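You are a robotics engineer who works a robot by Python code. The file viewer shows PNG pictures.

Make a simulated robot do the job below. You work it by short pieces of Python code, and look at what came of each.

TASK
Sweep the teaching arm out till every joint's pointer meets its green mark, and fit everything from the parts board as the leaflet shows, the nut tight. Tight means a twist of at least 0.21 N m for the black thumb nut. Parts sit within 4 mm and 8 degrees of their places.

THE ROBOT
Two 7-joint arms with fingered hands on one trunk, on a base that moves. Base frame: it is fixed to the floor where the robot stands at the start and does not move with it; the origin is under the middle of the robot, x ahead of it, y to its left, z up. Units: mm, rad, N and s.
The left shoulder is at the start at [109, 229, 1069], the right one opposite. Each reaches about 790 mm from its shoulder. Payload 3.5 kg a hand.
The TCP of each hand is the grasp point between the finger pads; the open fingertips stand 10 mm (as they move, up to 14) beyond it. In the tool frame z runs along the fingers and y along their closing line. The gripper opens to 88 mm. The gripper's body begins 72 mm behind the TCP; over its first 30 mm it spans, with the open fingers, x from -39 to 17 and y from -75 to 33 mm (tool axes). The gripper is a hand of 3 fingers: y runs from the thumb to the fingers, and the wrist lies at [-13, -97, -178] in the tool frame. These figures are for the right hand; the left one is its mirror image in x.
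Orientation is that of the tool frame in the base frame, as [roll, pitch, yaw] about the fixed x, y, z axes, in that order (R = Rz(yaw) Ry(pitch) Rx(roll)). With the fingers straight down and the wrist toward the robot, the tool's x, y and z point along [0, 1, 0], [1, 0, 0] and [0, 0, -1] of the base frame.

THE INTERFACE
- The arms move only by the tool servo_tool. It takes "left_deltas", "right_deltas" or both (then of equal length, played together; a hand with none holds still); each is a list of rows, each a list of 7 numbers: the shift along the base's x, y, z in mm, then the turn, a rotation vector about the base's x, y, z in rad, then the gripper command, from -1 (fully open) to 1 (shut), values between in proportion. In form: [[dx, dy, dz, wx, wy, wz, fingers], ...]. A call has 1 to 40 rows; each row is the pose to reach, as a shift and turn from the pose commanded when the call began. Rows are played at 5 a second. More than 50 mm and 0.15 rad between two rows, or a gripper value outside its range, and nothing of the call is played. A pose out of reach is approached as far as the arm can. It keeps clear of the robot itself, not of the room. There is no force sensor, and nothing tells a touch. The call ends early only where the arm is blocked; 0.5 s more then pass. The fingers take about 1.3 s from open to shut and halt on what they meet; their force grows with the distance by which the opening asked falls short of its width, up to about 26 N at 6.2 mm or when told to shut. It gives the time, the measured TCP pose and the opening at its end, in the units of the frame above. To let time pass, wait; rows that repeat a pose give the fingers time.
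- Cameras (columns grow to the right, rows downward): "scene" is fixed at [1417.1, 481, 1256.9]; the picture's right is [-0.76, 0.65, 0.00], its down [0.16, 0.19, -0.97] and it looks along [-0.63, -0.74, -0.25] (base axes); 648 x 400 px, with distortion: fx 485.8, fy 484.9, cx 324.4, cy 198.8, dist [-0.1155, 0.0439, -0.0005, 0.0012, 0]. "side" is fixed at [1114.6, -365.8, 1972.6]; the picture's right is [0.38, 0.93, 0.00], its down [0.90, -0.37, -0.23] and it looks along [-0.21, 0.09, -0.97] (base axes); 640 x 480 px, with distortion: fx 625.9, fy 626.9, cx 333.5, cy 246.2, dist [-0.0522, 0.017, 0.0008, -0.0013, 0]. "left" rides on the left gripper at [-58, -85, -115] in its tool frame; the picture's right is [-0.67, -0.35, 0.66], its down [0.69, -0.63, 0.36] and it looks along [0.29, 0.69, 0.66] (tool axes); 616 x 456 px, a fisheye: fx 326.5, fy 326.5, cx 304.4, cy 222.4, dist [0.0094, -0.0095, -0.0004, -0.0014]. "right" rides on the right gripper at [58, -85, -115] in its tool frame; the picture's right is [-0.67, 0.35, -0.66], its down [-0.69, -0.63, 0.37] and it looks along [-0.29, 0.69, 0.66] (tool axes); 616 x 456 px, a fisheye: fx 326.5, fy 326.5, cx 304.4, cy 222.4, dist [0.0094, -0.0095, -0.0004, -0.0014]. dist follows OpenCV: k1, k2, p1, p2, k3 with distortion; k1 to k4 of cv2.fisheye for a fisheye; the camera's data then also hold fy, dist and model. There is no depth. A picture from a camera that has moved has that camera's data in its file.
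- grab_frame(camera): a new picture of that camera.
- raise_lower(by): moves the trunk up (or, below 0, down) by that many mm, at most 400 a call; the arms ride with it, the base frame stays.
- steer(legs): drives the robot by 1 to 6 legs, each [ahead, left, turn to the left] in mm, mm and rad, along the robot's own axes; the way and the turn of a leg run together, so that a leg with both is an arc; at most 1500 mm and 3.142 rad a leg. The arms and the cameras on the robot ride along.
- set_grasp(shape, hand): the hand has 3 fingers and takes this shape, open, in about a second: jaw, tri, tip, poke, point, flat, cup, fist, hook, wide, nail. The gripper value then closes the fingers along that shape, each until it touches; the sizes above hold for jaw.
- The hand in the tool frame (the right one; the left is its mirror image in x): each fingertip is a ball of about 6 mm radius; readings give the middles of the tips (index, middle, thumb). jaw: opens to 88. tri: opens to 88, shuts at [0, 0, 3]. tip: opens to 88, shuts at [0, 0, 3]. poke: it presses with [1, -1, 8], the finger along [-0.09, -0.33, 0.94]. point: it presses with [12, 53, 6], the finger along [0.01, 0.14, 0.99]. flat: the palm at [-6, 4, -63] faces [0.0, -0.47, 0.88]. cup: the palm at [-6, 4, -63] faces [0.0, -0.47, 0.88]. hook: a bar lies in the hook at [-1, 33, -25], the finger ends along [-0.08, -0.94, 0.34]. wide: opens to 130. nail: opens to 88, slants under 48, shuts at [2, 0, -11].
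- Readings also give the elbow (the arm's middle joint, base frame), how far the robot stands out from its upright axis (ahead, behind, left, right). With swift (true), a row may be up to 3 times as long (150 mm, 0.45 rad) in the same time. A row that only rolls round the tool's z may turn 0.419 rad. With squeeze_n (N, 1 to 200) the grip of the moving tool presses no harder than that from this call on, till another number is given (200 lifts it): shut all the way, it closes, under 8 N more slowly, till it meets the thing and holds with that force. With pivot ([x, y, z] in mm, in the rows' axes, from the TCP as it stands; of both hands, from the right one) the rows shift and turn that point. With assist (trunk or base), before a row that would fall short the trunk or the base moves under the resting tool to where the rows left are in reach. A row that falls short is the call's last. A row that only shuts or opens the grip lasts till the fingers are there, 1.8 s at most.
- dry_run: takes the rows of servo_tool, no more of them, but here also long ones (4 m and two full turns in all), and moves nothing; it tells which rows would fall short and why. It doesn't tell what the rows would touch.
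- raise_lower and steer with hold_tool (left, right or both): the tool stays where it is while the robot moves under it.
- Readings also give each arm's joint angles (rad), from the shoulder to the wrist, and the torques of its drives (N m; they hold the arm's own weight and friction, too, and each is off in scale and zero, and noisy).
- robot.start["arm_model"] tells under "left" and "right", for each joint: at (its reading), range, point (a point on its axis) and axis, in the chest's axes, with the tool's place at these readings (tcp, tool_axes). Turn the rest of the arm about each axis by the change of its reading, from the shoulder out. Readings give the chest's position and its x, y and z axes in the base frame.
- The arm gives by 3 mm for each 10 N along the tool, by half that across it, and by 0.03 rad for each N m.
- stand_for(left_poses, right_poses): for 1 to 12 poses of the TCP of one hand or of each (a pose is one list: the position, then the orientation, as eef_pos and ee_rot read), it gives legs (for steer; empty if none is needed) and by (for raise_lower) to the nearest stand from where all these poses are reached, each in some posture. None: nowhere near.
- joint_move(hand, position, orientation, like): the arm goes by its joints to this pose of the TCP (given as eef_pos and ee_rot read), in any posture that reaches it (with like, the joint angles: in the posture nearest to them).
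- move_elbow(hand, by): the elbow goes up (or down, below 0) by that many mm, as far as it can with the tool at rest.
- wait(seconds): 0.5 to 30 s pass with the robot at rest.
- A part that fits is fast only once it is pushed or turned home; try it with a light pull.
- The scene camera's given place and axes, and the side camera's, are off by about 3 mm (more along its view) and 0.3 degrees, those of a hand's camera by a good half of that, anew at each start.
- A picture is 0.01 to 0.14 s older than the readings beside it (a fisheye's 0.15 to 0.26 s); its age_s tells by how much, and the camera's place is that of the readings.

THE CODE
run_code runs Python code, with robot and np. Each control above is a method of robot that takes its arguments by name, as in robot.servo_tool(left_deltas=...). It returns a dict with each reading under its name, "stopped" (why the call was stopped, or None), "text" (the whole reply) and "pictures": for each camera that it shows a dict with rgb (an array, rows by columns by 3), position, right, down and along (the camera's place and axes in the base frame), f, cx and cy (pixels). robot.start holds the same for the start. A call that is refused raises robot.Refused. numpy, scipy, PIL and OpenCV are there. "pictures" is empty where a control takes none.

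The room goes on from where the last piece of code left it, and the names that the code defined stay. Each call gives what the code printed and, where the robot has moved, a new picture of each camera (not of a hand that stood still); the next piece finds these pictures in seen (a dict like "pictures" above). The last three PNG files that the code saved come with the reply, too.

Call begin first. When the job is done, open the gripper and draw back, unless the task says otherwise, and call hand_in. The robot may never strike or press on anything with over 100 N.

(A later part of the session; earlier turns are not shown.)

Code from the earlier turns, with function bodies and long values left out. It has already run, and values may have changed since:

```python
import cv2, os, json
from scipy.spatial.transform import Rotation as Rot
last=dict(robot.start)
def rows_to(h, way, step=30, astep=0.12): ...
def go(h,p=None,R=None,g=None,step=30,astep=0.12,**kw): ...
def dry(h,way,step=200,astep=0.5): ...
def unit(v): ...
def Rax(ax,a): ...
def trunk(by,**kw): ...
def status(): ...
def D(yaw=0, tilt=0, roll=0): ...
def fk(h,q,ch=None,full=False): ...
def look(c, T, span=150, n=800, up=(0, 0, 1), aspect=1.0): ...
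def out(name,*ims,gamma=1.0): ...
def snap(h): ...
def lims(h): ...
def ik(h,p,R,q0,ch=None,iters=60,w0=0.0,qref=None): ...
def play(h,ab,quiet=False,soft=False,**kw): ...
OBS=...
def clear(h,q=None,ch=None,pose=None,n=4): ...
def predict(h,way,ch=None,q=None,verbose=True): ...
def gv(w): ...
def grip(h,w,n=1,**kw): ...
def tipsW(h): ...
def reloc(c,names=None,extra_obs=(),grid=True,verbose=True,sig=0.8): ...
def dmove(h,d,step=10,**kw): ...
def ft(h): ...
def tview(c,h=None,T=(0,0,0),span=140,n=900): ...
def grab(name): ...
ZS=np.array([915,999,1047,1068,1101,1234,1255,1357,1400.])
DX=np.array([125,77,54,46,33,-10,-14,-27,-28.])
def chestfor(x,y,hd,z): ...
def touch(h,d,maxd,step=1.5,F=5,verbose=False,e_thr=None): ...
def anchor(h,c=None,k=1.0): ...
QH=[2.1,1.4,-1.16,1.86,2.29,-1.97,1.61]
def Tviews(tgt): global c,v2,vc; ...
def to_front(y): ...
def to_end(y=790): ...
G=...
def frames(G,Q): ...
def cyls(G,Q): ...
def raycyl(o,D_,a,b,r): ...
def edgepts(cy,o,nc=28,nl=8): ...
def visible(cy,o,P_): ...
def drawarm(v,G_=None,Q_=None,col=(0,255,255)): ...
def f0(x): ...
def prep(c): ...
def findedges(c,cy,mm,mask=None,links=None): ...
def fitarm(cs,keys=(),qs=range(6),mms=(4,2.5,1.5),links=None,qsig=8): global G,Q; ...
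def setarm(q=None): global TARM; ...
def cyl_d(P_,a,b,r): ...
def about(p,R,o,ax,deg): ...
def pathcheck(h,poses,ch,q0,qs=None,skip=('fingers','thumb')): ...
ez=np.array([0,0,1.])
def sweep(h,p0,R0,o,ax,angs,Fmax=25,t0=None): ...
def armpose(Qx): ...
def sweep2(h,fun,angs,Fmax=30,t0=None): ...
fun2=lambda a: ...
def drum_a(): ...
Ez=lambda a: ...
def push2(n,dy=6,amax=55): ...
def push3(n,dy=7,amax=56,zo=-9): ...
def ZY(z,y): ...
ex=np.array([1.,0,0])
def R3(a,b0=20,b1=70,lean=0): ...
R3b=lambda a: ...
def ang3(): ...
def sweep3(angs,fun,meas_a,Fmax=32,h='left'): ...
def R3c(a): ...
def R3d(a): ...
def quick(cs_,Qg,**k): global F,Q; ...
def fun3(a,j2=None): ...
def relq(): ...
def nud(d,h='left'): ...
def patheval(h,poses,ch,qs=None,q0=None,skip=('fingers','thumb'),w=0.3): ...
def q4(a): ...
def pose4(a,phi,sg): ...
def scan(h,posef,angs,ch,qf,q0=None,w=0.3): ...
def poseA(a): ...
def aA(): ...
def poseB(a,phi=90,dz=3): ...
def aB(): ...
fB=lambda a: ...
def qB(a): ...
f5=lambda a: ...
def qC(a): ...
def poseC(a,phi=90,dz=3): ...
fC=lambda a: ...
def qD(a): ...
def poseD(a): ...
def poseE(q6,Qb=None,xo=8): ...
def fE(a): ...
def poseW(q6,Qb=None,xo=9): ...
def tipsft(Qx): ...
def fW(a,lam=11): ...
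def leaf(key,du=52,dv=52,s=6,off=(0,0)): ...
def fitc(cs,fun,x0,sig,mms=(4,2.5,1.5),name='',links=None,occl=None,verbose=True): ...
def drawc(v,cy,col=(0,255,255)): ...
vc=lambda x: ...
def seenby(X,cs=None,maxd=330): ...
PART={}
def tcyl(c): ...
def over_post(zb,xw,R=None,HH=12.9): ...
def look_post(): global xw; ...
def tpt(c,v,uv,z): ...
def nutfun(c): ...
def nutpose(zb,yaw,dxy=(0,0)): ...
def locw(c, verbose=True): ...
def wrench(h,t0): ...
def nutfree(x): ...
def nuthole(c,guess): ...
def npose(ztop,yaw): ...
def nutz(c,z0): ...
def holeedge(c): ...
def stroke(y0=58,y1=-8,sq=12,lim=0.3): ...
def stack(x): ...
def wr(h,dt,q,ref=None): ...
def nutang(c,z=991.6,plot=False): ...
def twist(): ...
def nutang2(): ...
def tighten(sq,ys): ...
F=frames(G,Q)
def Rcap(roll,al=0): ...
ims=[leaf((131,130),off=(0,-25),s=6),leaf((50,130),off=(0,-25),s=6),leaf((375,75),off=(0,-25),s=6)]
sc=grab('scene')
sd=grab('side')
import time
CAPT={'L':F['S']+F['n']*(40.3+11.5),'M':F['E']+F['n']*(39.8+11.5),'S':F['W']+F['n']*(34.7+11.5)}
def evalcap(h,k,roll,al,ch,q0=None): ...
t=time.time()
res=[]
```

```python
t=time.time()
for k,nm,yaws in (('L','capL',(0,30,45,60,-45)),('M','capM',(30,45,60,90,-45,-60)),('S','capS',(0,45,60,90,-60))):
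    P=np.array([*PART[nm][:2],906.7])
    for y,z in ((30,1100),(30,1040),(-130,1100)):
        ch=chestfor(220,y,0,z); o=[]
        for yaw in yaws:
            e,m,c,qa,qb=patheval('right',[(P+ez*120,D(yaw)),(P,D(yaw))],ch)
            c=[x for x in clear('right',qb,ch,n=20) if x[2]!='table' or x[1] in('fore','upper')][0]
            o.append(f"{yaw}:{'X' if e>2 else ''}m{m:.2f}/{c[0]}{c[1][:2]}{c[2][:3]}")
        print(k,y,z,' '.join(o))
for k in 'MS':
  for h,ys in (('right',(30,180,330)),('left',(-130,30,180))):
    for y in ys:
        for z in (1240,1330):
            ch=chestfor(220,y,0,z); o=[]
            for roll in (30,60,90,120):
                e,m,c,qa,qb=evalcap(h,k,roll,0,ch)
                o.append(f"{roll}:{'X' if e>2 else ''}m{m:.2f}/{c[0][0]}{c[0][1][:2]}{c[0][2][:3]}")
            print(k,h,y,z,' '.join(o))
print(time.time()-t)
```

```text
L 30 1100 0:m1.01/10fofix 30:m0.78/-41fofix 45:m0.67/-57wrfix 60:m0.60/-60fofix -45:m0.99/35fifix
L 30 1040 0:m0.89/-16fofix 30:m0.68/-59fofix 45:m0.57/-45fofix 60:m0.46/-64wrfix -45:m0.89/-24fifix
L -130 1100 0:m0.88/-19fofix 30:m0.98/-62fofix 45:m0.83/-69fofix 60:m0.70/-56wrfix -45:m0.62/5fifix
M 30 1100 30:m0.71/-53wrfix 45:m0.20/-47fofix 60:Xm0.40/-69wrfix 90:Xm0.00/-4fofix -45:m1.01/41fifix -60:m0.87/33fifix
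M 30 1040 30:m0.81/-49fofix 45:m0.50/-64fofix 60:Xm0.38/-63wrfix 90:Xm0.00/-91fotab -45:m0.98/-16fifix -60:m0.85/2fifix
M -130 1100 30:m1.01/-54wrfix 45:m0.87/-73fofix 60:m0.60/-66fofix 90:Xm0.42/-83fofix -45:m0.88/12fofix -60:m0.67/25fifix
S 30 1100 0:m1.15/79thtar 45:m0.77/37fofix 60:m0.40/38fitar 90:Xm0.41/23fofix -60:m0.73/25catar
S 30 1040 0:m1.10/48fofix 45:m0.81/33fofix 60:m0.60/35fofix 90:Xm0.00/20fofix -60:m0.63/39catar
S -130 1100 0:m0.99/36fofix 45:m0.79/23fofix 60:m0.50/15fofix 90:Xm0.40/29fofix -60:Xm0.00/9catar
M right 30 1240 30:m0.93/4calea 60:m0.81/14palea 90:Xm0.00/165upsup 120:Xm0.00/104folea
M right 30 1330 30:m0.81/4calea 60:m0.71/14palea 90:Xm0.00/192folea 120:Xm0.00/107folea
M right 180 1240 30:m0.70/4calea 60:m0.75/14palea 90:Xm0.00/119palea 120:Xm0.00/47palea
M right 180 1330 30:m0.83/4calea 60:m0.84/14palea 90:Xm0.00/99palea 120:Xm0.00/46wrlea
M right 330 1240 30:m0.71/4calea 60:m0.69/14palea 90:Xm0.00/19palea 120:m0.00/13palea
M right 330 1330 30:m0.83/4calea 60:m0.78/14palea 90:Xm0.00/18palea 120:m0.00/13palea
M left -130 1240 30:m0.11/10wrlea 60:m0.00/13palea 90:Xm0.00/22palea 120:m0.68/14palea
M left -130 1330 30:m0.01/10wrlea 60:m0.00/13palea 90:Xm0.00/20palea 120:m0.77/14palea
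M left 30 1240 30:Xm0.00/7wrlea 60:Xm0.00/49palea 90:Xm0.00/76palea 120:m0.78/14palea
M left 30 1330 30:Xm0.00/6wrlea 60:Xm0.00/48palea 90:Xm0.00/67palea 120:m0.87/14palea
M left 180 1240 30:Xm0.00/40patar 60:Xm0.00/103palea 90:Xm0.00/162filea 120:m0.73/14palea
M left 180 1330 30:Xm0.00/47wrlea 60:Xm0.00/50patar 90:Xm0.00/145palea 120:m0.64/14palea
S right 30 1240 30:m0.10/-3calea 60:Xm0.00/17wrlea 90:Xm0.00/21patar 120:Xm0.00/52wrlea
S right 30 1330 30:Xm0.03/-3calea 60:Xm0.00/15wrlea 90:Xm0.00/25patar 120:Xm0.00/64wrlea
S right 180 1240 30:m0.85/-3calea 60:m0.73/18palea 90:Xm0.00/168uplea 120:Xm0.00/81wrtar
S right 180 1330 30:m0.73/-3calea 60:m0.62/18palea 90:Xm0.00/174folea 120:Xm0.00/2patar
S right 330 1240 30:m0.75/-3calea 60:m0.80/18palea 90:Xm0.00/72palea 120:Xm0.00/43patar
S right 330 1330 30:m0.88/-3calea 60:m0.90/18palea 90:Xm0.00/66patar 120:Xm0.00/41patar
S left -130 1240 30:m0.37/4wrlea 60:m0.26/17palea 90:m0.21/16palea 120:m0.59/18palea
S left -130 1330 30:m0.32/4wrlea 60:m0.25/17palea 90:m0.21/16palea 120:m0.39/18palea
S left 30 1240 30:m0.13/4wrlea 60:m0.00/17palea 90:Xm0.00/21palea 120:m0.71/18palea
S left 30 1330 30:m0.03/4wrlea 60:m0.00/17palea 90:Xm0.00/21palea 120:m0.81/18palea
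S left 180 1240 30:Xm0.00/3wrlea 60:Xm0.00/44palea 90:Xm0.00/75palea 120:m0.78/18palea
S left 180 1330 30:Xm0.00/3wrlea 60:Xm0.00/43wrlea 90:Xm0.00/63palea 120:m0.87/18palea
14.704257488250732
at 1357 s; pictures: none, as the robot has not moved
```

```python
PL=np.array([*PART['capL'][:2],906.7])
q=predict('right',[(np.array([780,-260,1100.]),D(-30),None),(PL+ez*90,D(-55),None),(PL,D(-55),None)])
q1=predict('right',[(PL+ez*90,D(-55),None)],q=q,verbose=False)
def pathq(h,poses,q,ch=None,verbose=True,n=4):
    # follow straight/slerp segments through poses from joint state q
    worst={}; L=lims(h); mm=9; me=0; q=np.array(q,float); p0,R0=fk(h,q,ch)[:2]
    for p1,R1 in poses:
        rv=Rot.from_matrix(R1@R0.T).as_rotvec(); N=int(max(2,np.linalg.norm(p1-p0)/20,np.linalg.norm(rv)/0.1))
        for i in range(1,N+1):
            p=p0+(p1-p0)*i/N; R=Rot.from_rotvec(rv*i/N).as_matrix()@R0
            q,e,pts=ik(h,p,R,q,ch,20,0.1); me=max(me,e); mm=min(mm,np.minimum(q-L[:,0],L[:,1]-q).min())
            for d,k,o in clear(h,q,ch,n=12): worst[k,o]=min(worst.get((k,o),999),d)
        p0,R0=p1,R1
        if verbose: print('  ',p1.round(),'err',round(me,1),'m',round(mm,2),q.round(1),'elb',pts[3].round(),sorted([(d,)+k for k,d in worst.items()])[:n-1]); worst={}; mm=9; me=0
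    return q
A=np.array
for via in ([(A([800,-230,1060.]),D(0,10)),(A([800,-200,1060.]),Rcap(100)@Rax([1,0,0],0.0)),(A([800,-170,1040.]),Rcap(50)),(A([830,-120,1018.]),Rcap(5))],
            [(A([800,-230,1060.]),D(0,10)),(A([800,-170,1060.]),D(50,45)),(A([830,-120,1018.]),Rcap(5))]):
    print('via'); pathq('right',[(PL+ez*120,D(-55))]+via+[(CAPT['L']-ex*35,Rcap(5)),(CAPT['L'],Rcap(5))],q)
```

```text
pred right err 0.0 margin 0.35 q [ 2.    1.08 -2.13  1.42  1.72 -1.3   2.17] elbow [ 549.15 -361.43 1210.89] [(9, 'fingers', 'table'), (14, 'thumb', 'table'), (18, 'fingers', 'fixture'), (22, 'palm', 'fixture')]
via
   [ 853. -334. 1027.] err 0.0 m 0.47 [ 2.1  1.2 -2.   1.4  1.9 -1.6  2.1] elb [ 525. -371. 1247.] [(18, 'fingers', 'fixture'), (22, 'palm', 'fixture'), (33, 'fingers', 'table')]
   [ 800. -230. 1060.] err 0.0 m 0.57 [ 2.1  1.5 -1.7  1.9  1.6 -1.2  1.4] elb [ 461. -436. 1234.] [(32, 'fingers', 'fixture'), (37, 'palm', 'fixture'), (84, 'wrist', 'fixture')]
   [ 800. -200. 1060.] err 101.4 m 0.0 [ 1.2 -0.4  0.7  2.2  0.  -2.1  3. ] elb [513. -53. 942.] [(-48, 'upper', 'table'), (-41, 'fore', 'table'), (51, 'upper', 'leaflet')]
   [ 800. -170. 1040.] err 248.8 m 0.0 [ 2.5 -0.3  2.5  2.2 -0.1 -1.8  2.6] elb [ 497.   16. 1223.] [(22, 'upper', 'table'), (29, 'fore', 'table'), (49, 'upper', 'leaflet')]
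   [ 830. -120. 1018.] err 158.5 m 0.0 [ 2.4 -0.2  2.6  2.1  0.5 -2.1  3. ] elb [ 530.  -17. 1219.] [(91, 'fingers', 'tarm'), (104, 'cam', 'table'), (113, 'palm', 'leaflet')]
   [ 844.   -0. 1018.] err 302.3 m 0.0 [ 2.6 -0.4  2.6  2.   0.5 -1.7  3. ] elb [ 479.   31. 1221.] [(66, 'fingers', 'tarm'), (76, 'palm', 'leaflet'), (102, 'wrist', 'leaflet')]
   [ 879.   -0. 1018.] err 236.7 m 0.0 [ 2.4 -0.4  2.6  1.8  0.4 -1.6  3. ] elb [ 500.   24. 1194.] [(37, 'fingers', 'tarm'), (53, 'palm', 'tarm'), (68, 'fore', 'leaflet')]
via
   [ 853. -334. 1027.] err 0.0 m 0.47 [ 2.1  1.2 -2.   1.4  1.9 -1.6  2.1] elb [ 525. -371. 1247.] [(18, 'fingers', 'fixture'), (22, 'palm', 'fixture'), (33, 'fingers', 'table')]
   [ 800. -230. 1060.] err 0.0 m 0.57 [ 2.1  1.5 -1.7  1.9  1.6 -1.2  1.4] elb [ 461. -436. 1234.] [(32, 'fingers', 'fixture'), (37, 'palm', 'fixture'), (84, 'wrist', 'fixture')]
   [ 800. -170. 1060.] err 0.0 m 0.49 [ 2.   1.5 -2.   1.9  0.9  0.4  0.7] elb [ 447. -451. 1220.] [(59, 'fore', 'fixture'), (65, 'wrist', 'fixture'), (128, 'palm', 'fixture')]
   [ 830. -120. 1018.] err 0.0 m 0.46 [ 0.9  1.1 -0.6  2.   0.4 -0.5 -0.5] elb [ 472. -436.  999.] [(62, 'cam', 'table'), (65, 'upper', 'table'), (66, 'fore', 'fixture')]
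   [ 844.   -0. 1018.] err 0.0 m 0.47 [ 1.   0.7 -0.8  1.9  0.3 -0.7 -0.5] elb [ 537. -340.  961.] [(20, 'wrist', 'leaflet'), (24, 'upper', 'table'), (31, 'fingers', 'tarm')]
   [ 879.   -0. 1018.] err 0.0 m 0.66 [ 1.1  0.7 -0.8  1.8  0.3 -0.6 -0.6] elb [ 549. -331.  974.] [(-4, 'fingers', 'tarm'), (0, 'thumb', 'tarm'), (29, 'wrist', 'leaflet')]
at 1357 s; pictures: none, as the robot has not moved
```

```python
h='right'
dry(h,[(A([780,-260,1100.]),D(-30),gv(76)),(PL+ez*80,D(-55),None)])
play(h,rows_to(h,[(A([780,-260,1100.]),D(-30),gv(76)),(PL+ez*80,D(-55),None)]))
c=snap(h); c=reloc(c,names=[])
print(clear(h))
v=look(c,[870,-330,905],200,900)
for nm in ('capL','capM'):
    x=fitc([c],vc,PART[nm],[3,3,0.3,1,0.3],name=nm); drawc(v,vc(x))
out('a',v,cv2.resize(c['rgb'],None,fx=1.6,fy=1.6)); c0=c; status()
```

```text
every row is in reach
right fingertips at the last pose, as now bent (base frame): [[742.0, -580.0, 983.0], [729.0, -585.0, 983.0], [718.0, -526.0, 983.0]]
right at [ 853.78 -333.98  985.5 ] err [ 0.51  0.03 -1.2 ] rerr [ 0.06 -0.03  0.54] w 76.4 t 1359.9
reloc n 4 [-0.47 -1.58 -0.19] [-0.    0.03  0.  ] rms 0.20832713731812397 tcp [ 853.   -334.78  985.63] tcp-cmd [-0.27 -0.77 -1.07]
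[(6, 'fingers', 'fixture'), (22, 'palm', 'fixture'), (62, 'wrist', 'fixture'), (91, 'thumb', 'fixture')]
capL [ 853.34 -334.06  906.76   28.68  896.71] n [56] med px 0.14
capM [ 914.15 -336.85  906.96   24.21  896.77] n [57] med px 0.12
left [ 631.68  244.92 1316.  ] w 52.6 jaw elbow [ 413.27  471.58 1318.7 ] q [2.649, 1.435, -1.393, 1.785, 2.573, -2.154, 1.691]
right [ 853.78 -333.98  985.5 ] w 76.4 jaw elbow [ 527.45 -371.37 1244.8 ] q [2.14, 1.154, -2.082, 1.443, 1.848, -1.466, 2.098]
base [219.93  32.05  -0.04] chest [ 252.62   30.44 1102.7 ] [-183.0, 272.0]
at 1360 s; pictures: scene, right, side, a.png
```

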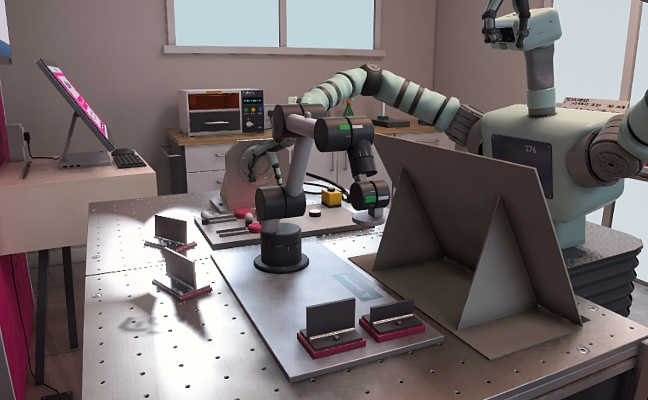

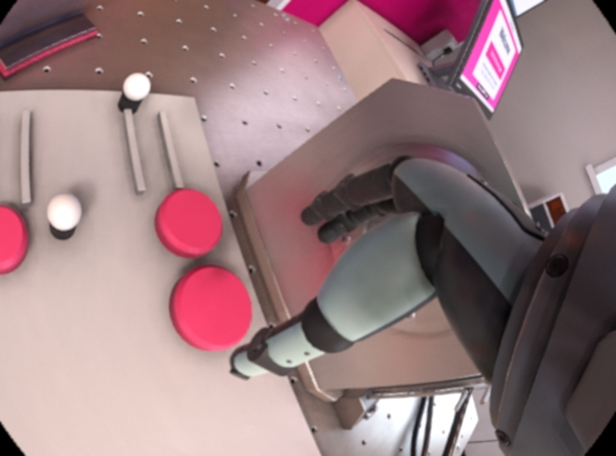

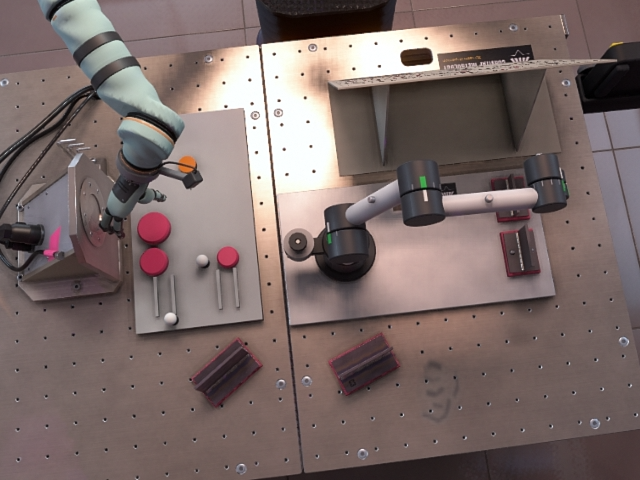

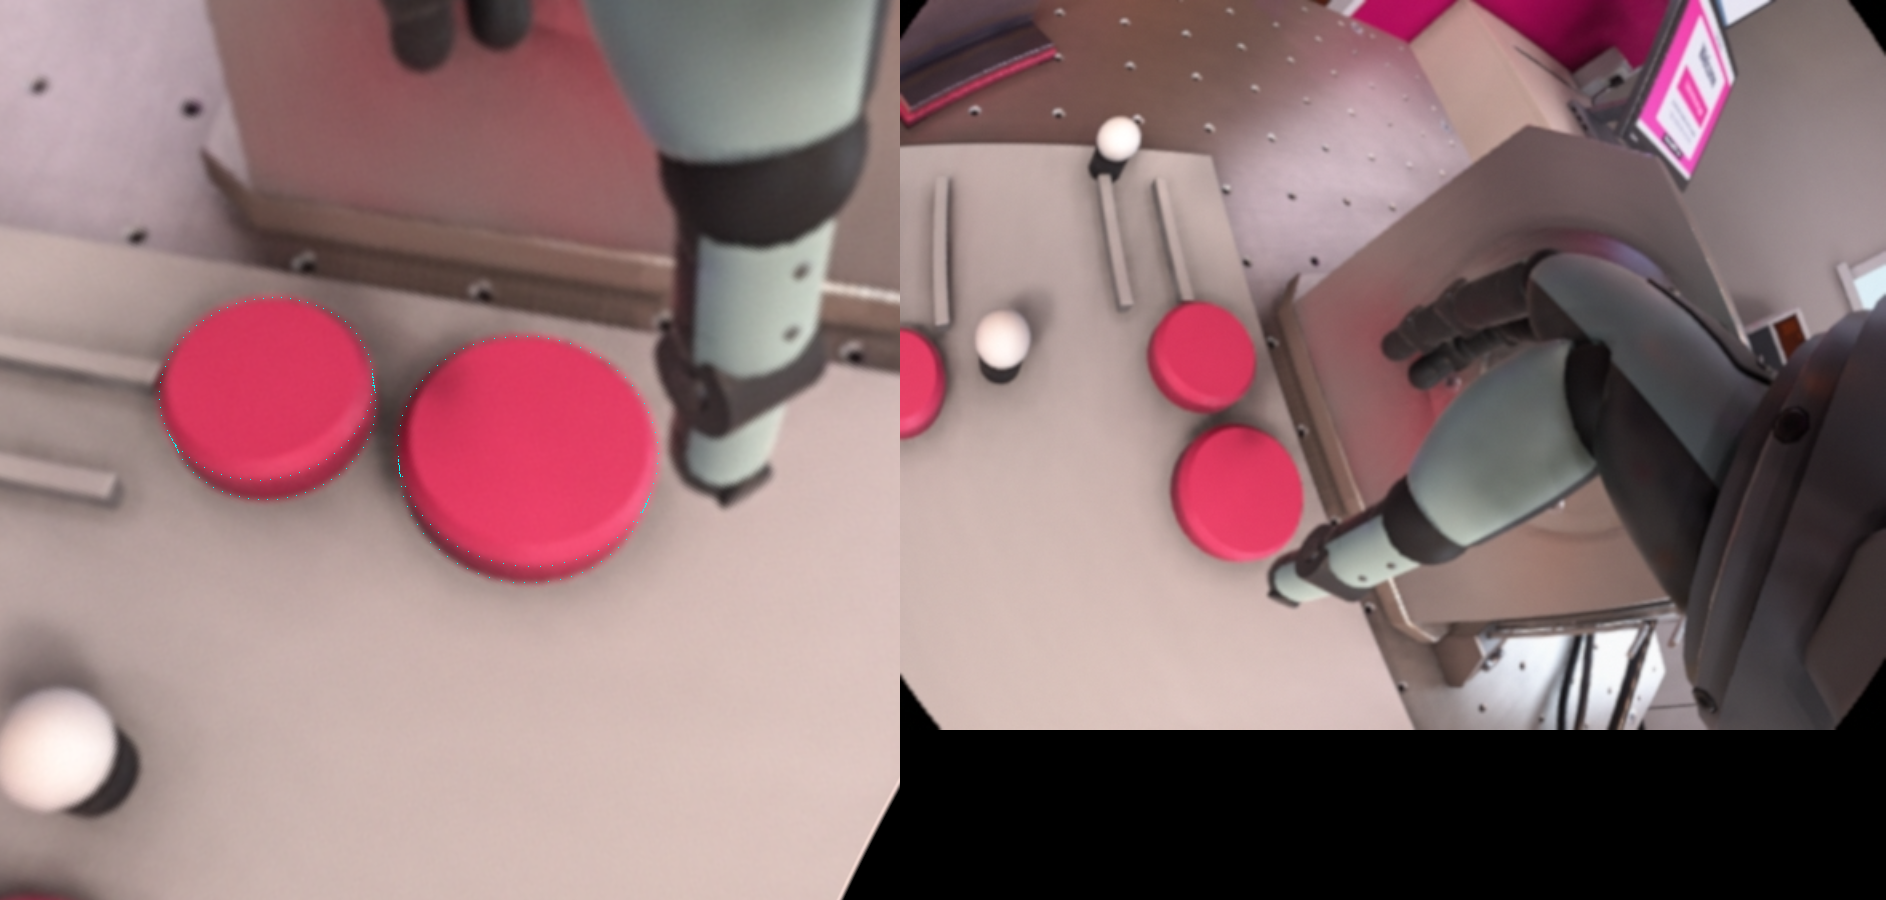

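```python
anchor(h,c0)
PL=A([853.3,-334.0,906.7])
go(h,PL+[0,4,80],D(-45),gv(69))
go(h,PL+ez*22,D(-45),step=15)
c=reloc(snap(h),names=[]); anchor(h,c)
v=look(c,PL,130,900)
x=fitc([c],vc,PART['capL'],[3,3,0.3,1,0.3],name='capL'); drawc(v,vc(x))
print(clear(h),tipsW(h),ft(h))
out('a',v,look(grab('side'),PL+ez*30,260,900))
```

```text
right at [ 852.3  -328.79  987.  ] err [-1.    1.21  0.3 ] rerr [ 0.18 -0.31 -0.12] w 67.5 t 1361.2
right at [ 852.37 -333.76  929.2 ] err [-0.93  0.24  0.5 ] rerr [ 0.1  -0.31 -0.17] w 68.8 t 1362.4
reloc n 1 [ 0.06  1.26 -0.93] [0.01 0.01 0.02] rms 0.14689804940102938 tcp [ 852.54 -333.43  928.91] tcp-cmd [-0.76  0.57  0.21]
capL [ 854.06 -332.67  907.14   28.47  896.36] n [54] med px 0.23
right tips [[4.4, 39.5, 2.1], [-8.6, 41.1, 3.2], [0.3, -41.4, 2.2]] w 68.8 tq [13.24, 2.84, 5.24, -1.8, -0.35, -0.1, -0.02]
[(15, 'fingers', 'fixture'), (25, 'palm', 'fixture'), (35, 'fingers', 'table'), (39, 'thumb', 'table')] [[ 883.34 -358.67  927.22]
 [ 875.26 -368.97  926.06]
 [ 823.41 -304.19  926.89]] None
at 1363 s; pictures: scene, right, side, a.png
```

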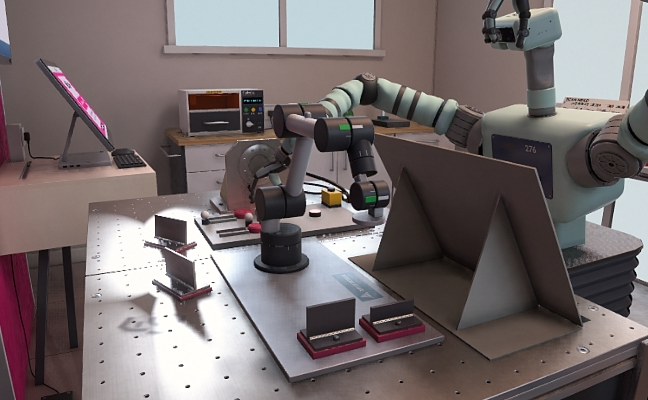

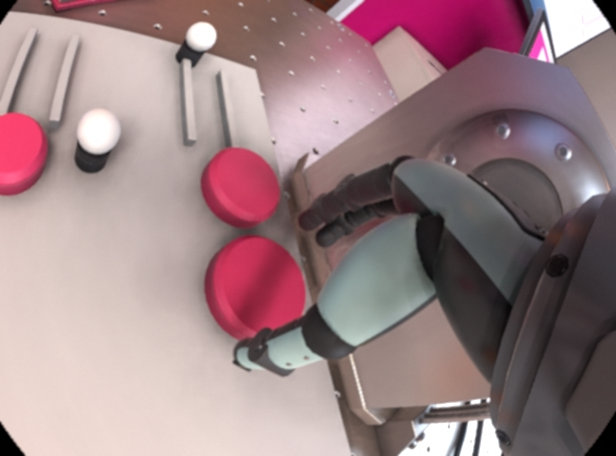

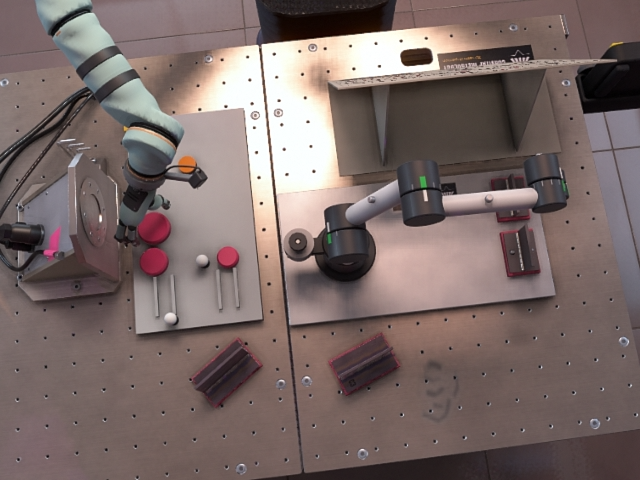

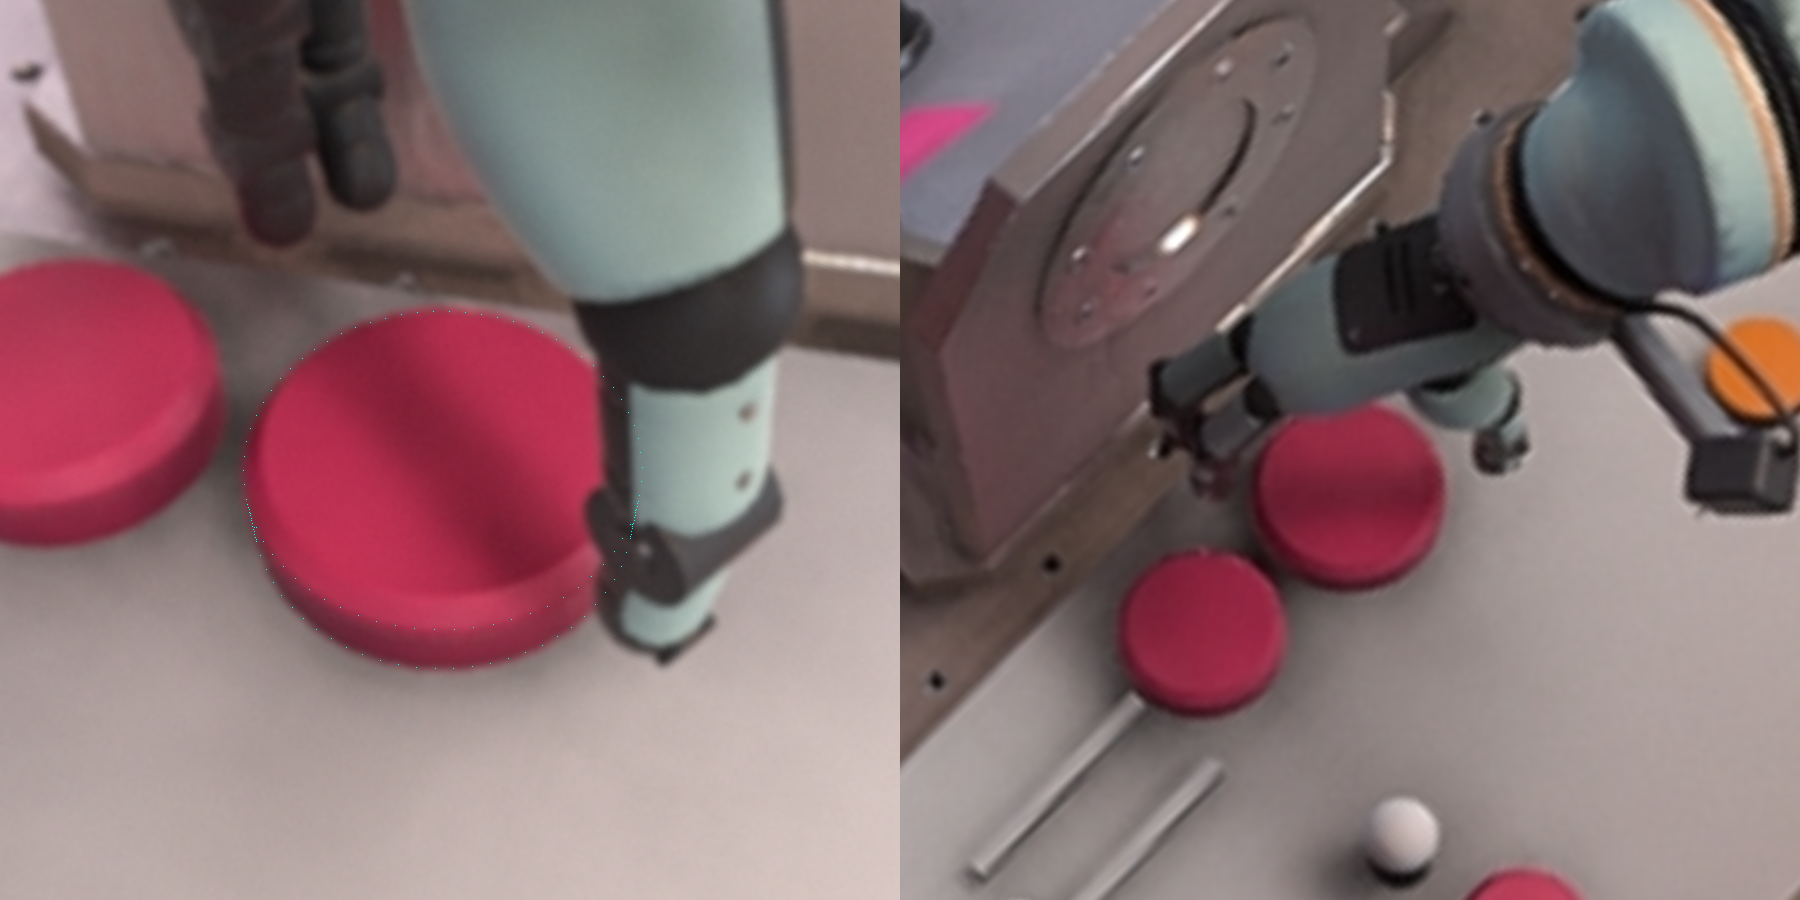

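```python
tg=A([x[0],x[1],0])+0.9*D(-45)[:,0]
go(h,A([tg[0],tg[1],911.]),step=6)
touch(h,-ez,8,step=1.0,F=3,verbose=True)
dmove(h,[0,0,0.8])
grip(h,0,2,squeeze_n=12)
ft(h); c=snap(h); out('a',tview(c,T=(0,0,3),span=110))
```

```text
right at [ 854.35 -330.5   911.1 ] err [-0.35  1.53  0.1 ] rerr [-0.02 -0.06  0.02] w 68.8 t 1364.0
touch [(1.0, 0.8, -0.3), (2.0, 1.0, 0.8), (3.0, -0.2, -0.5), (4.0, 1.4, 0.6), (5.0, -0.6, -0.2), (6.0, 1.3, 0.0), (7.0, 2.0, 0.9), (8.0, 4.1, 1.6)] at [ 854.43 -330.78  904.7 ]
right at [ 854.59 -330.63  904.7 ] err [-0.1   1.39  0.9 ] rerr [-0.14 -0.02 -0.15] w 68.7 t 1368.7
right at [ 853.56 -331.03  904.8 ] err [-1.13  1.    1.  ] rerr [ 0.02 -0.1  -0.04] w 51.2 t 1370.2
right tips [[4.5, 31.9, 3.8], [-9.8, 34.5, 3.4], [-0.8, -31.1, 3.0]] w 51.2 tq [11.74, 1.94, 4.46, -1.75, -0.07, -0.04, -0.06]
at 1371 s; pictures: scene, right, side, a.png
```

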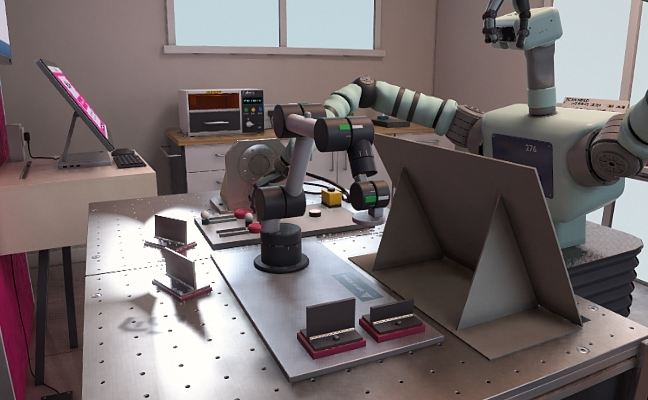

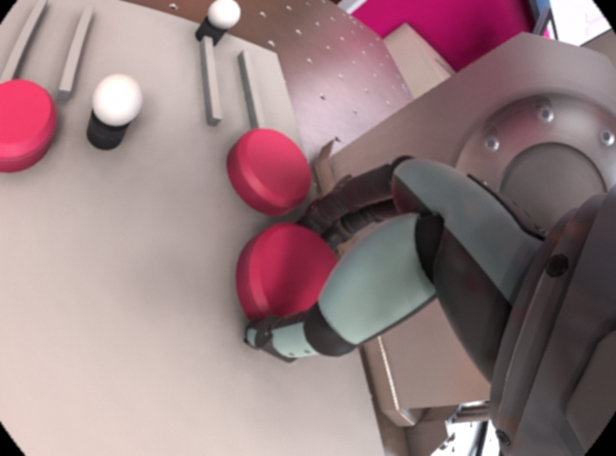

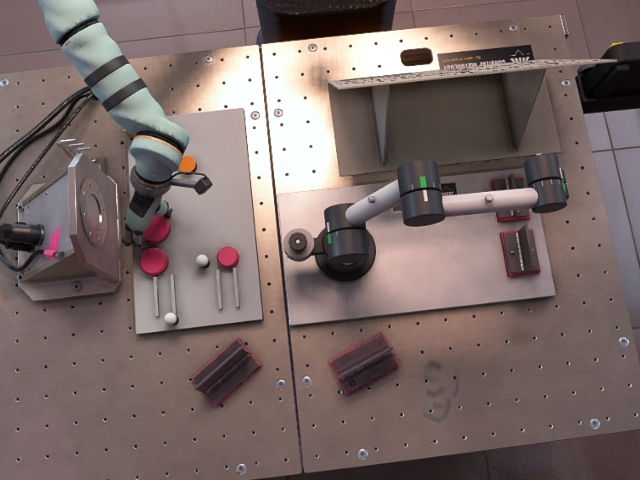

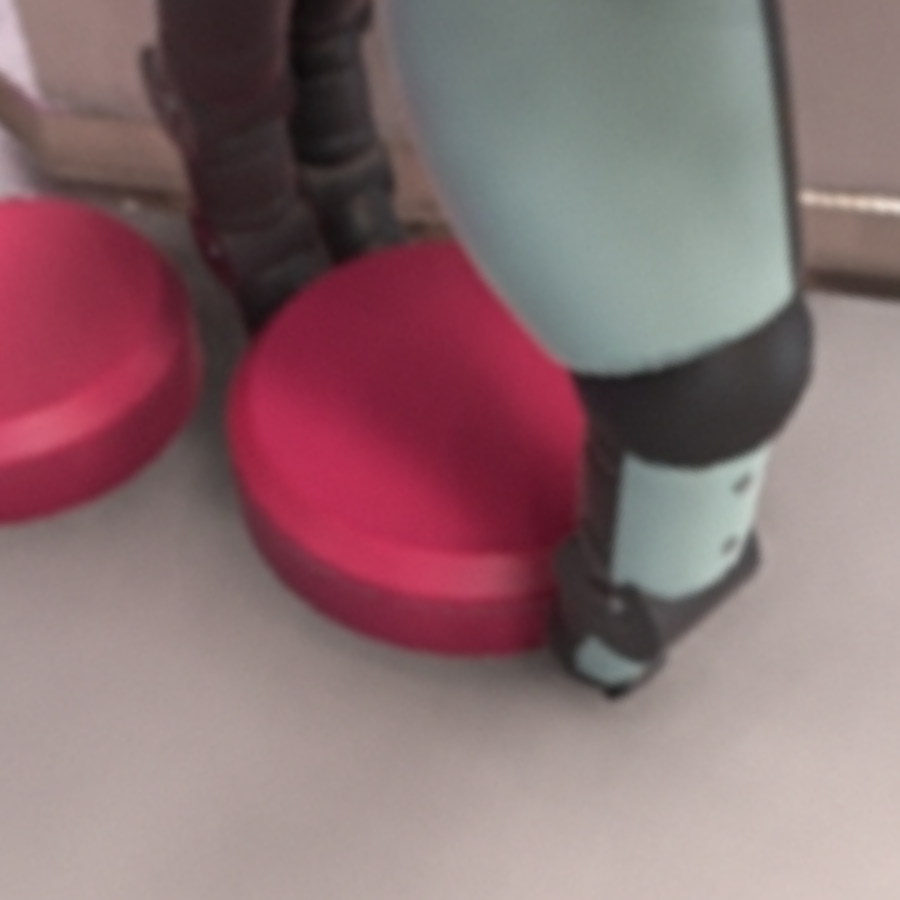

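```python
cb=c
dmove(h,[0,0,24],step=6); go(h,A([835,-310,985.]),step=20)
c=snap(h); ft(h)
def capcy(o,ax,r,hs=8.5,ch=3.0,dr=3.0):
    # o = centre of the hole face, ax = direction out of the hole face
    return [(o,o-ax*hs,r),(o-ax*(hs+ch-0.2),o-ax*(hs+ch),r-dr)]
def incap(c,r,free=False):
    p,R=c['tool']
    def fun(x):
        ax=R@unit(A([x[3],x[4],1.])); return capcy(p+R@x[:3],ax,r,*(x[5:8] if free else CAPD))
    return fun
vs=[]
for cc in (cb,c):
    xx=fitc([cc],incap(cc,28.6,True),[-1,0,9,0,0,8.5,3,3],[2,2,1,.05,.05,1.5,1.5,1.5],name='in hand')
    v=tview(cc,T=(0,0,3),span=90); drawc(v,incap(cc,28.6,True)(xx)); vs.append(v)
out('a',*vs,gamma=0.7)
```

```text
right at [ 855.24 -331.8   927.6 ] err [ 0.55  0.23 -0.2 ] rerr [ 0.1  -0.02 -0.04] w 49.3 t 1371.8
right at [ 831.87 -310.7   984.9 ] err [-3.13 -0.7  -0.1 ] rerr [ 0.02 -0.1  -0.04] w 49.8 t 1373.1
right tips [[5.3, 30.8, 3.9], [-9.3, 32.8, 2.9], [0.9, -32.0, 3.2]] w 49.8 tq [12.09, 0.82, 5.82, -2.16, -0.32, -0.16, -0.04]
in hand [-2.85 -0.08  6.16 -0.02  0.01 11.16  0.14  0.03] n [75] med px 0.16
in hand [-2.57 -0.63  6.35  0.01  0.   11.03  0.13 -0.05] n [85] med px 0.15
at 1374 s; pictures: scene, right, side, a.png
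```

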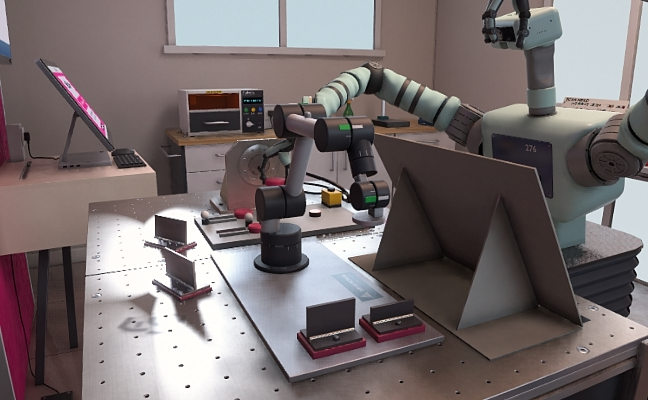

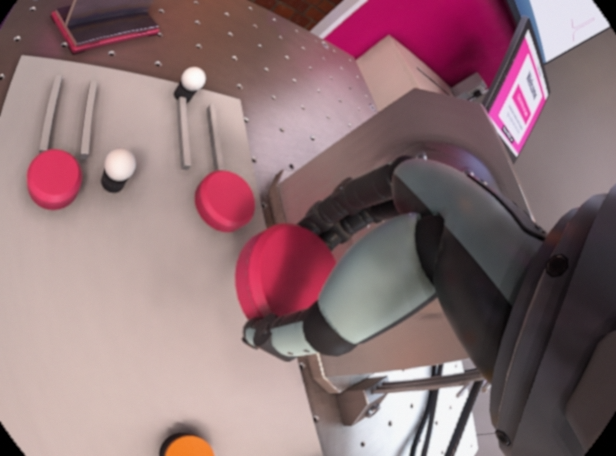

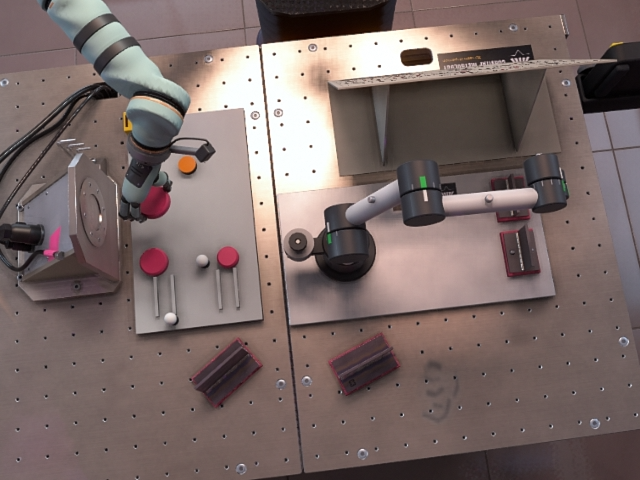

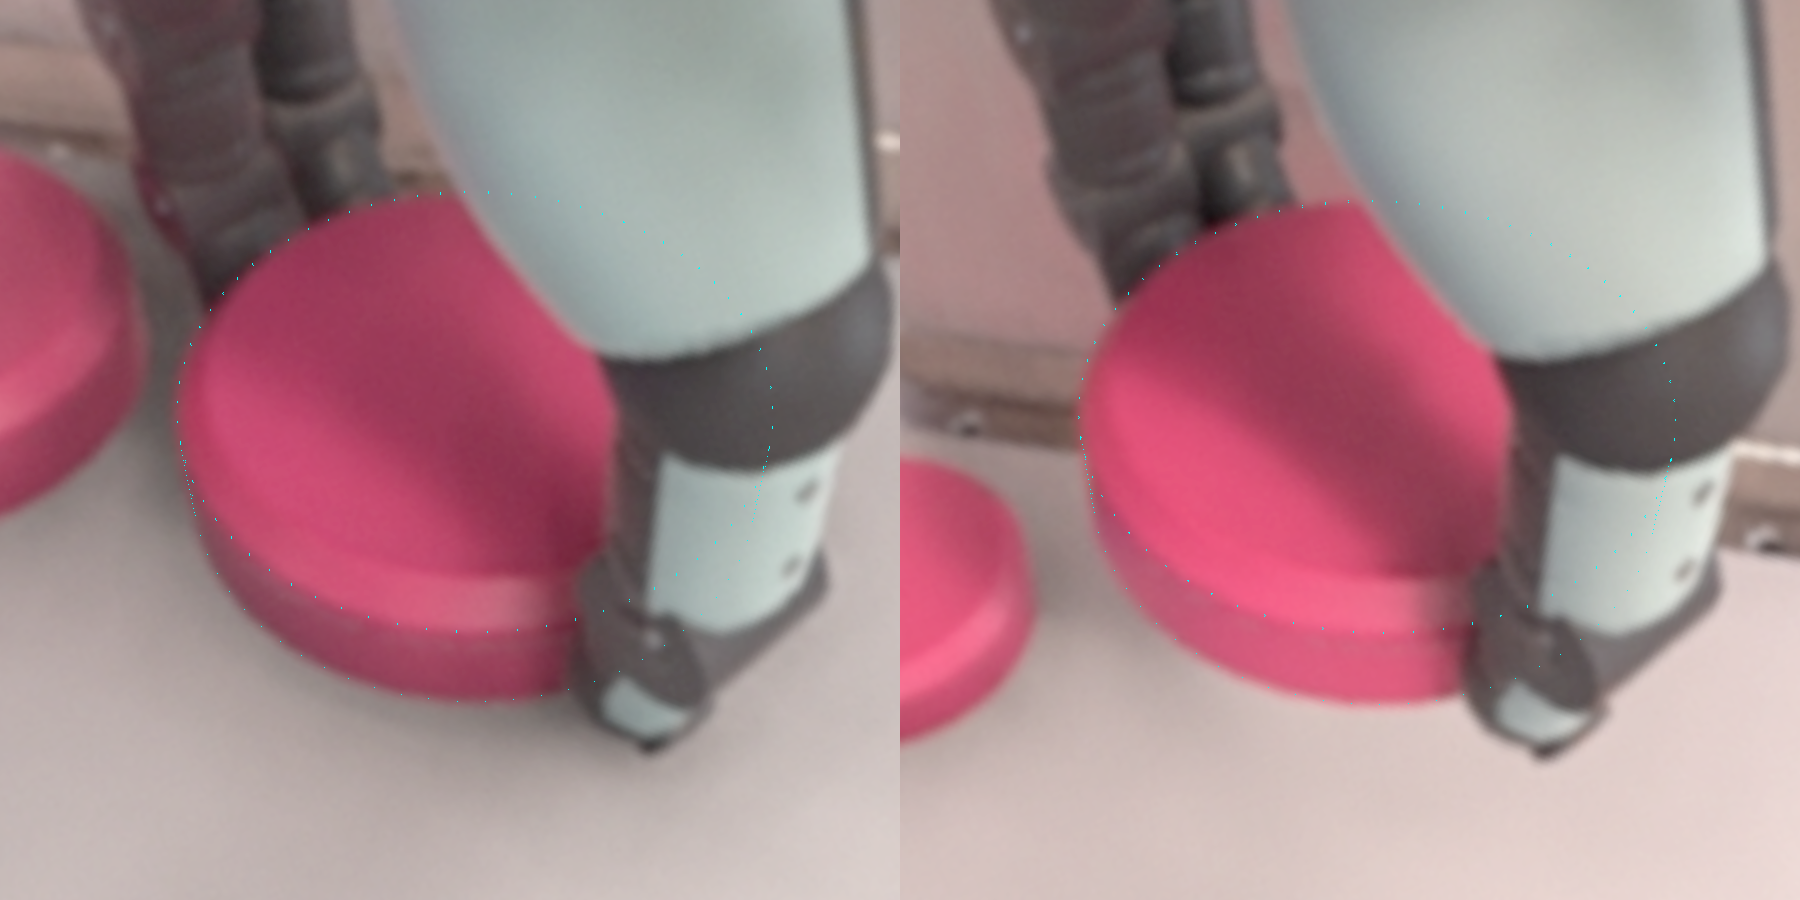

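```python
go(h,A([800,-240,1010.]),D(0,10))
trunk(100); status()
way=[(A([800,-190,1100.]),D(45,15),None),(A([800,-170,1070.]),D(65,45)@Rax([0,1,0],0),None),(A([820,-120,1030.]),Rcap(5),None)]
pathq(h,[w[:2] for w in way]+[(CAPT['L']-ex*45,Rcap(5)),(CAPT['L'],Rcap(5))],last[h+'_joint angles'])
pit=lambda yaw,a: Rax([0,1,0],-np.radians(a))@D(yaw)
print('alt')
way=[(A([800,-190,1100.]),pit(45,25),None),(A([800,-170,1070.]),pit(70,60),None),(A([820,-120,1030.]),Rcap(5),None)]
pathq(h,[w[:2] for w in way]+[(CAPT['L']-ex*45,Rcap(5)),(CAPT['L'],Rcap(5))],last[h+'_joint angles'])
dry(h,way+[(CAPT['L']-ex*45,Rcap(5),None),(CAPT['L'],Rcap(5),None)])
```

```text
right at [ 800.27 -238.07 1010.2 ] err [0.27 1.93 0.2 ] rerr [-0.11 -0.29 -0.08] w 49.4 t 1375.4
chest [ 219.41   30.96 1205.7 ] [-283.0, 172.0]
left [ 635.47  244.03 1414.5 ] w 52.6 jaw elbow [ 391.22  461.36 1424.9 ] q [2.442, 1.375, -1.377, 1.719, 2.464, -2.046, 1.583]
right [ 802.32 -240.5  1108.7 ] w 49.3 jaw elbow [ 452.62 -439.77 1275.9 ] q [1.518, 1.351, -1.292, 1.843, 1.403, -1.192, 1.363]
base [220.03  32.07  -0.04] chest [ 219.41   30.96 1205.7 ] [-283.0, 172.0]
   [ 800. -190. 1100.] err 0.0 m 0.68 [ 1.3  1.3 -1.1  1.6  2.1 -0.8 -0. ] elb [ 461. -441. 1241.] [(139, 'wrist', 'fixture'), (146, 'fore', 'fixture'), (155, 'thumb', 'fixture')]
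   [ 800. -170. 1070.] err 0.0 m 0.24 [ 0.8  1.  -0.5  1.4  2.6 -1.  -1. ] elb [ 452. -420. 1096.] [(20, 'fore', 'fixture'), (26, 'wrist', 'fixture'), (100, 'cam', 'fixture')]
   [ 820. -120. 1030.] err 0.0 m 0.33 [ 0.5  0.7 -0.5  1.8  0.8 -0.4 -1.4] elb [ 409. -376.  999.] [(30, 'fore', 'fixture'), (36, 'wrist', 'fixture'), (74, 'cam', 'table')]
   [ 834.   -0. 1018.] err 0.0 m 0.68 [ 0.6  0.3 -0.5  1.7  0.5 -0.5 -1.4] elb [ 434. -259.  959.] [(16, 'wrist', 'leaflet'), (39, 'palm', 'sup1'), (41, 'fingers', 'tarm')]
   [ 879.   -0. 1018.] err 0.0 m 0.7 [ 0.7  0.3 -0.5  1.5  0.6 -0.4 -1.5] elb [ 470. -259.  988.] [(-4, 'fingers', 'tarm'), (0, 'thumb', 'tarm'), (26, 'wrist', 'leaflet')]
alt
   [ 800. -190. 1100.] err 0.0 m 0.63 [ 1.4  1.4 -1.3  1.8  1.4 -0.6  0.3] elb [ 448. -448. 1260.] [(154, 'fingers', 'fixture'), (154, 'thumb', 'fixture'), (156, 'wrist', 'fixture')]
   [ 800. -170. 1070.] err 0.0 m 0.55 [ 0.9  1.3 -1.   2.   0.4 -0.3  0.2] elb [ 429. -462. 1177.] [(126, 'palm', 'leaflet'), (129, 'fingers', 'leaflet'), (134, 'fingers', 'tarm')]
   [ 820. -120. 1030.] err 0.0 m 0.56 [ 0.7  1.  -0.8  1.8 -0.3 -0.3 -0.1] elb [ 439. -417. 1073.] [(74, 'cam', 'table'), (76, 'fingers', 'tarm'), (92, 'palm', 'leaflet')]
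   [ 834.   -0. 1018.] err 0.0 m 0.7 [ 0.9  0.6 -1.   1.7 -0.3 -0.5 -0.1] elb [ 493. -332. 1048.] [(16, 'wrist', 'leaflet'), (39, 'palm', 'sup1'), (41, 'fingers', 'tarm')]
   [ 879.   -0. 1018.] err 0.0 m 0.94 [ 1.   0.6 -1.   1.5 -0.3 -0.3 -0.1] elb [ 511. -310. 1057.] [(-4, 'fingers', 'tarm'), (0, 'thumb', 'tarm'), (26, 'wrist', 'leaflet')]
every row is in reach
right fingertips at the last pose, as now bent (base frame): [[855.0, -212.0, 1012.0], [855.0, -209.0, 1026.0], [838.0, -270.0, 1023.0]]
at 1377 s; pictures: scene, right, left, side
```

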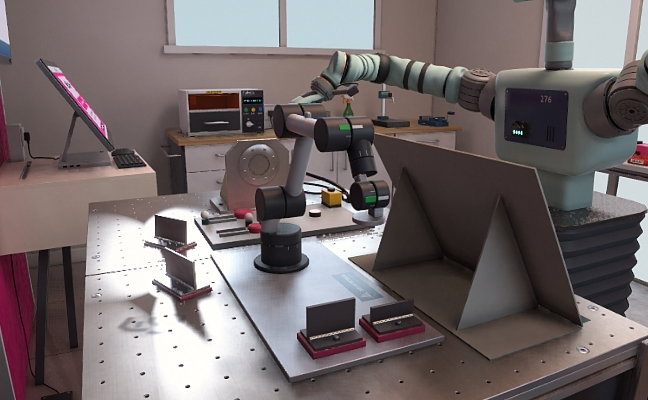

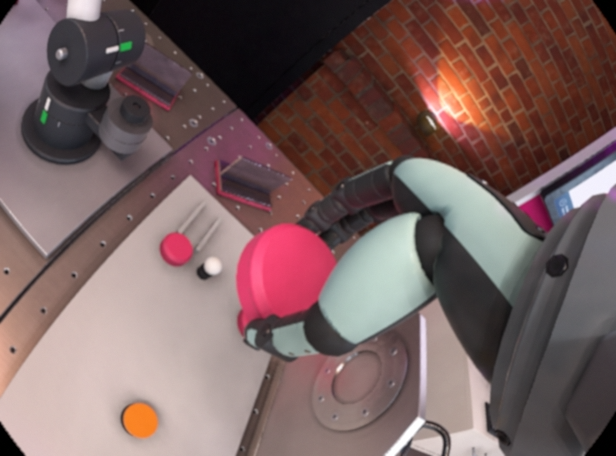

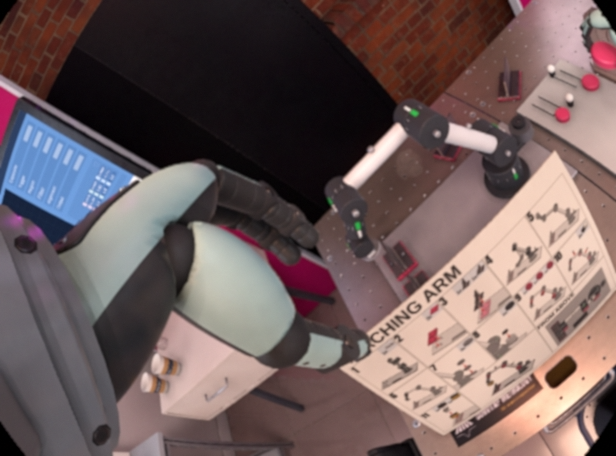

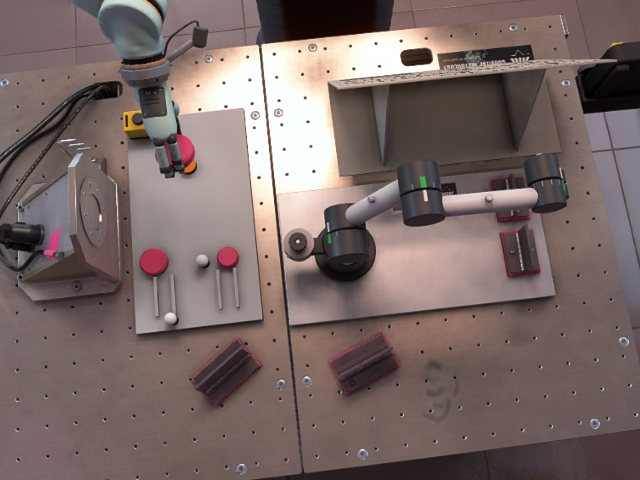

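```python
play(h,rows_to(h,way[:2],25,0.12)); print(last[h+'_joint angles'],clear(h))
play(h,rows_to(h,[(A([810,-120,1060.]),Rcap(5),None)],25,0.12)); print(last[h+'_joint angles'],clear(h))
c1=snap(h)
go(h,A([810,-60,1030.]),Rcap(5),step=20); c2=snap(h); print(clear(h))
Sf=F['S']+F['n']*40.3
out('a',look(c1,Sf,120,800),look(c2,Sf,120,800),gamma=0.6)
```

```text
right at [ 795.65 -169.62 1070.6 ] err [-4.35  0.38  0.6 ] rerr [-0.05 -0.34  0.45] w 47.3 t 1380.5
[0.932, 1.297, -0.951, 1.984, 0.403, -0.316, 0.222] [(124, 'palm', 'leaflet'), (126, 'fingers', 'leaflet'), (139, 'fingers', 'tarm'), (147, 'fore', 'fixture')]
right at [ 807.86 -120.08 1061.4 ] err [-2.14 -0.08  1.4 ] rerr [-0.14 -0.17  0.26] w 47.6 t 1382.1
[0.78, 1.042, -0.871, 1.943, -0.173, -0.354, -0.096] [(76, 'palm', 'leaflet'), (89, 'fingers', 'leaflet'), (93, 'fingers', 'tarm'), (106, 'cam', 'table')]
right at [ 807.86  -58.74 1031.4 ] err [-2.14  1.26  1.4 ] rerr [-0.03 -0.14  0.31] w 47.6 t 1383.8
[(36, 'palm', 'leaflet'), (67, 'wrist', 'leaflet'), (69, 'fingers', 'leaflet'), (70, 'fingers', 'tarm')]
at 1384 s; pictures: scene, right, side, a.png
```

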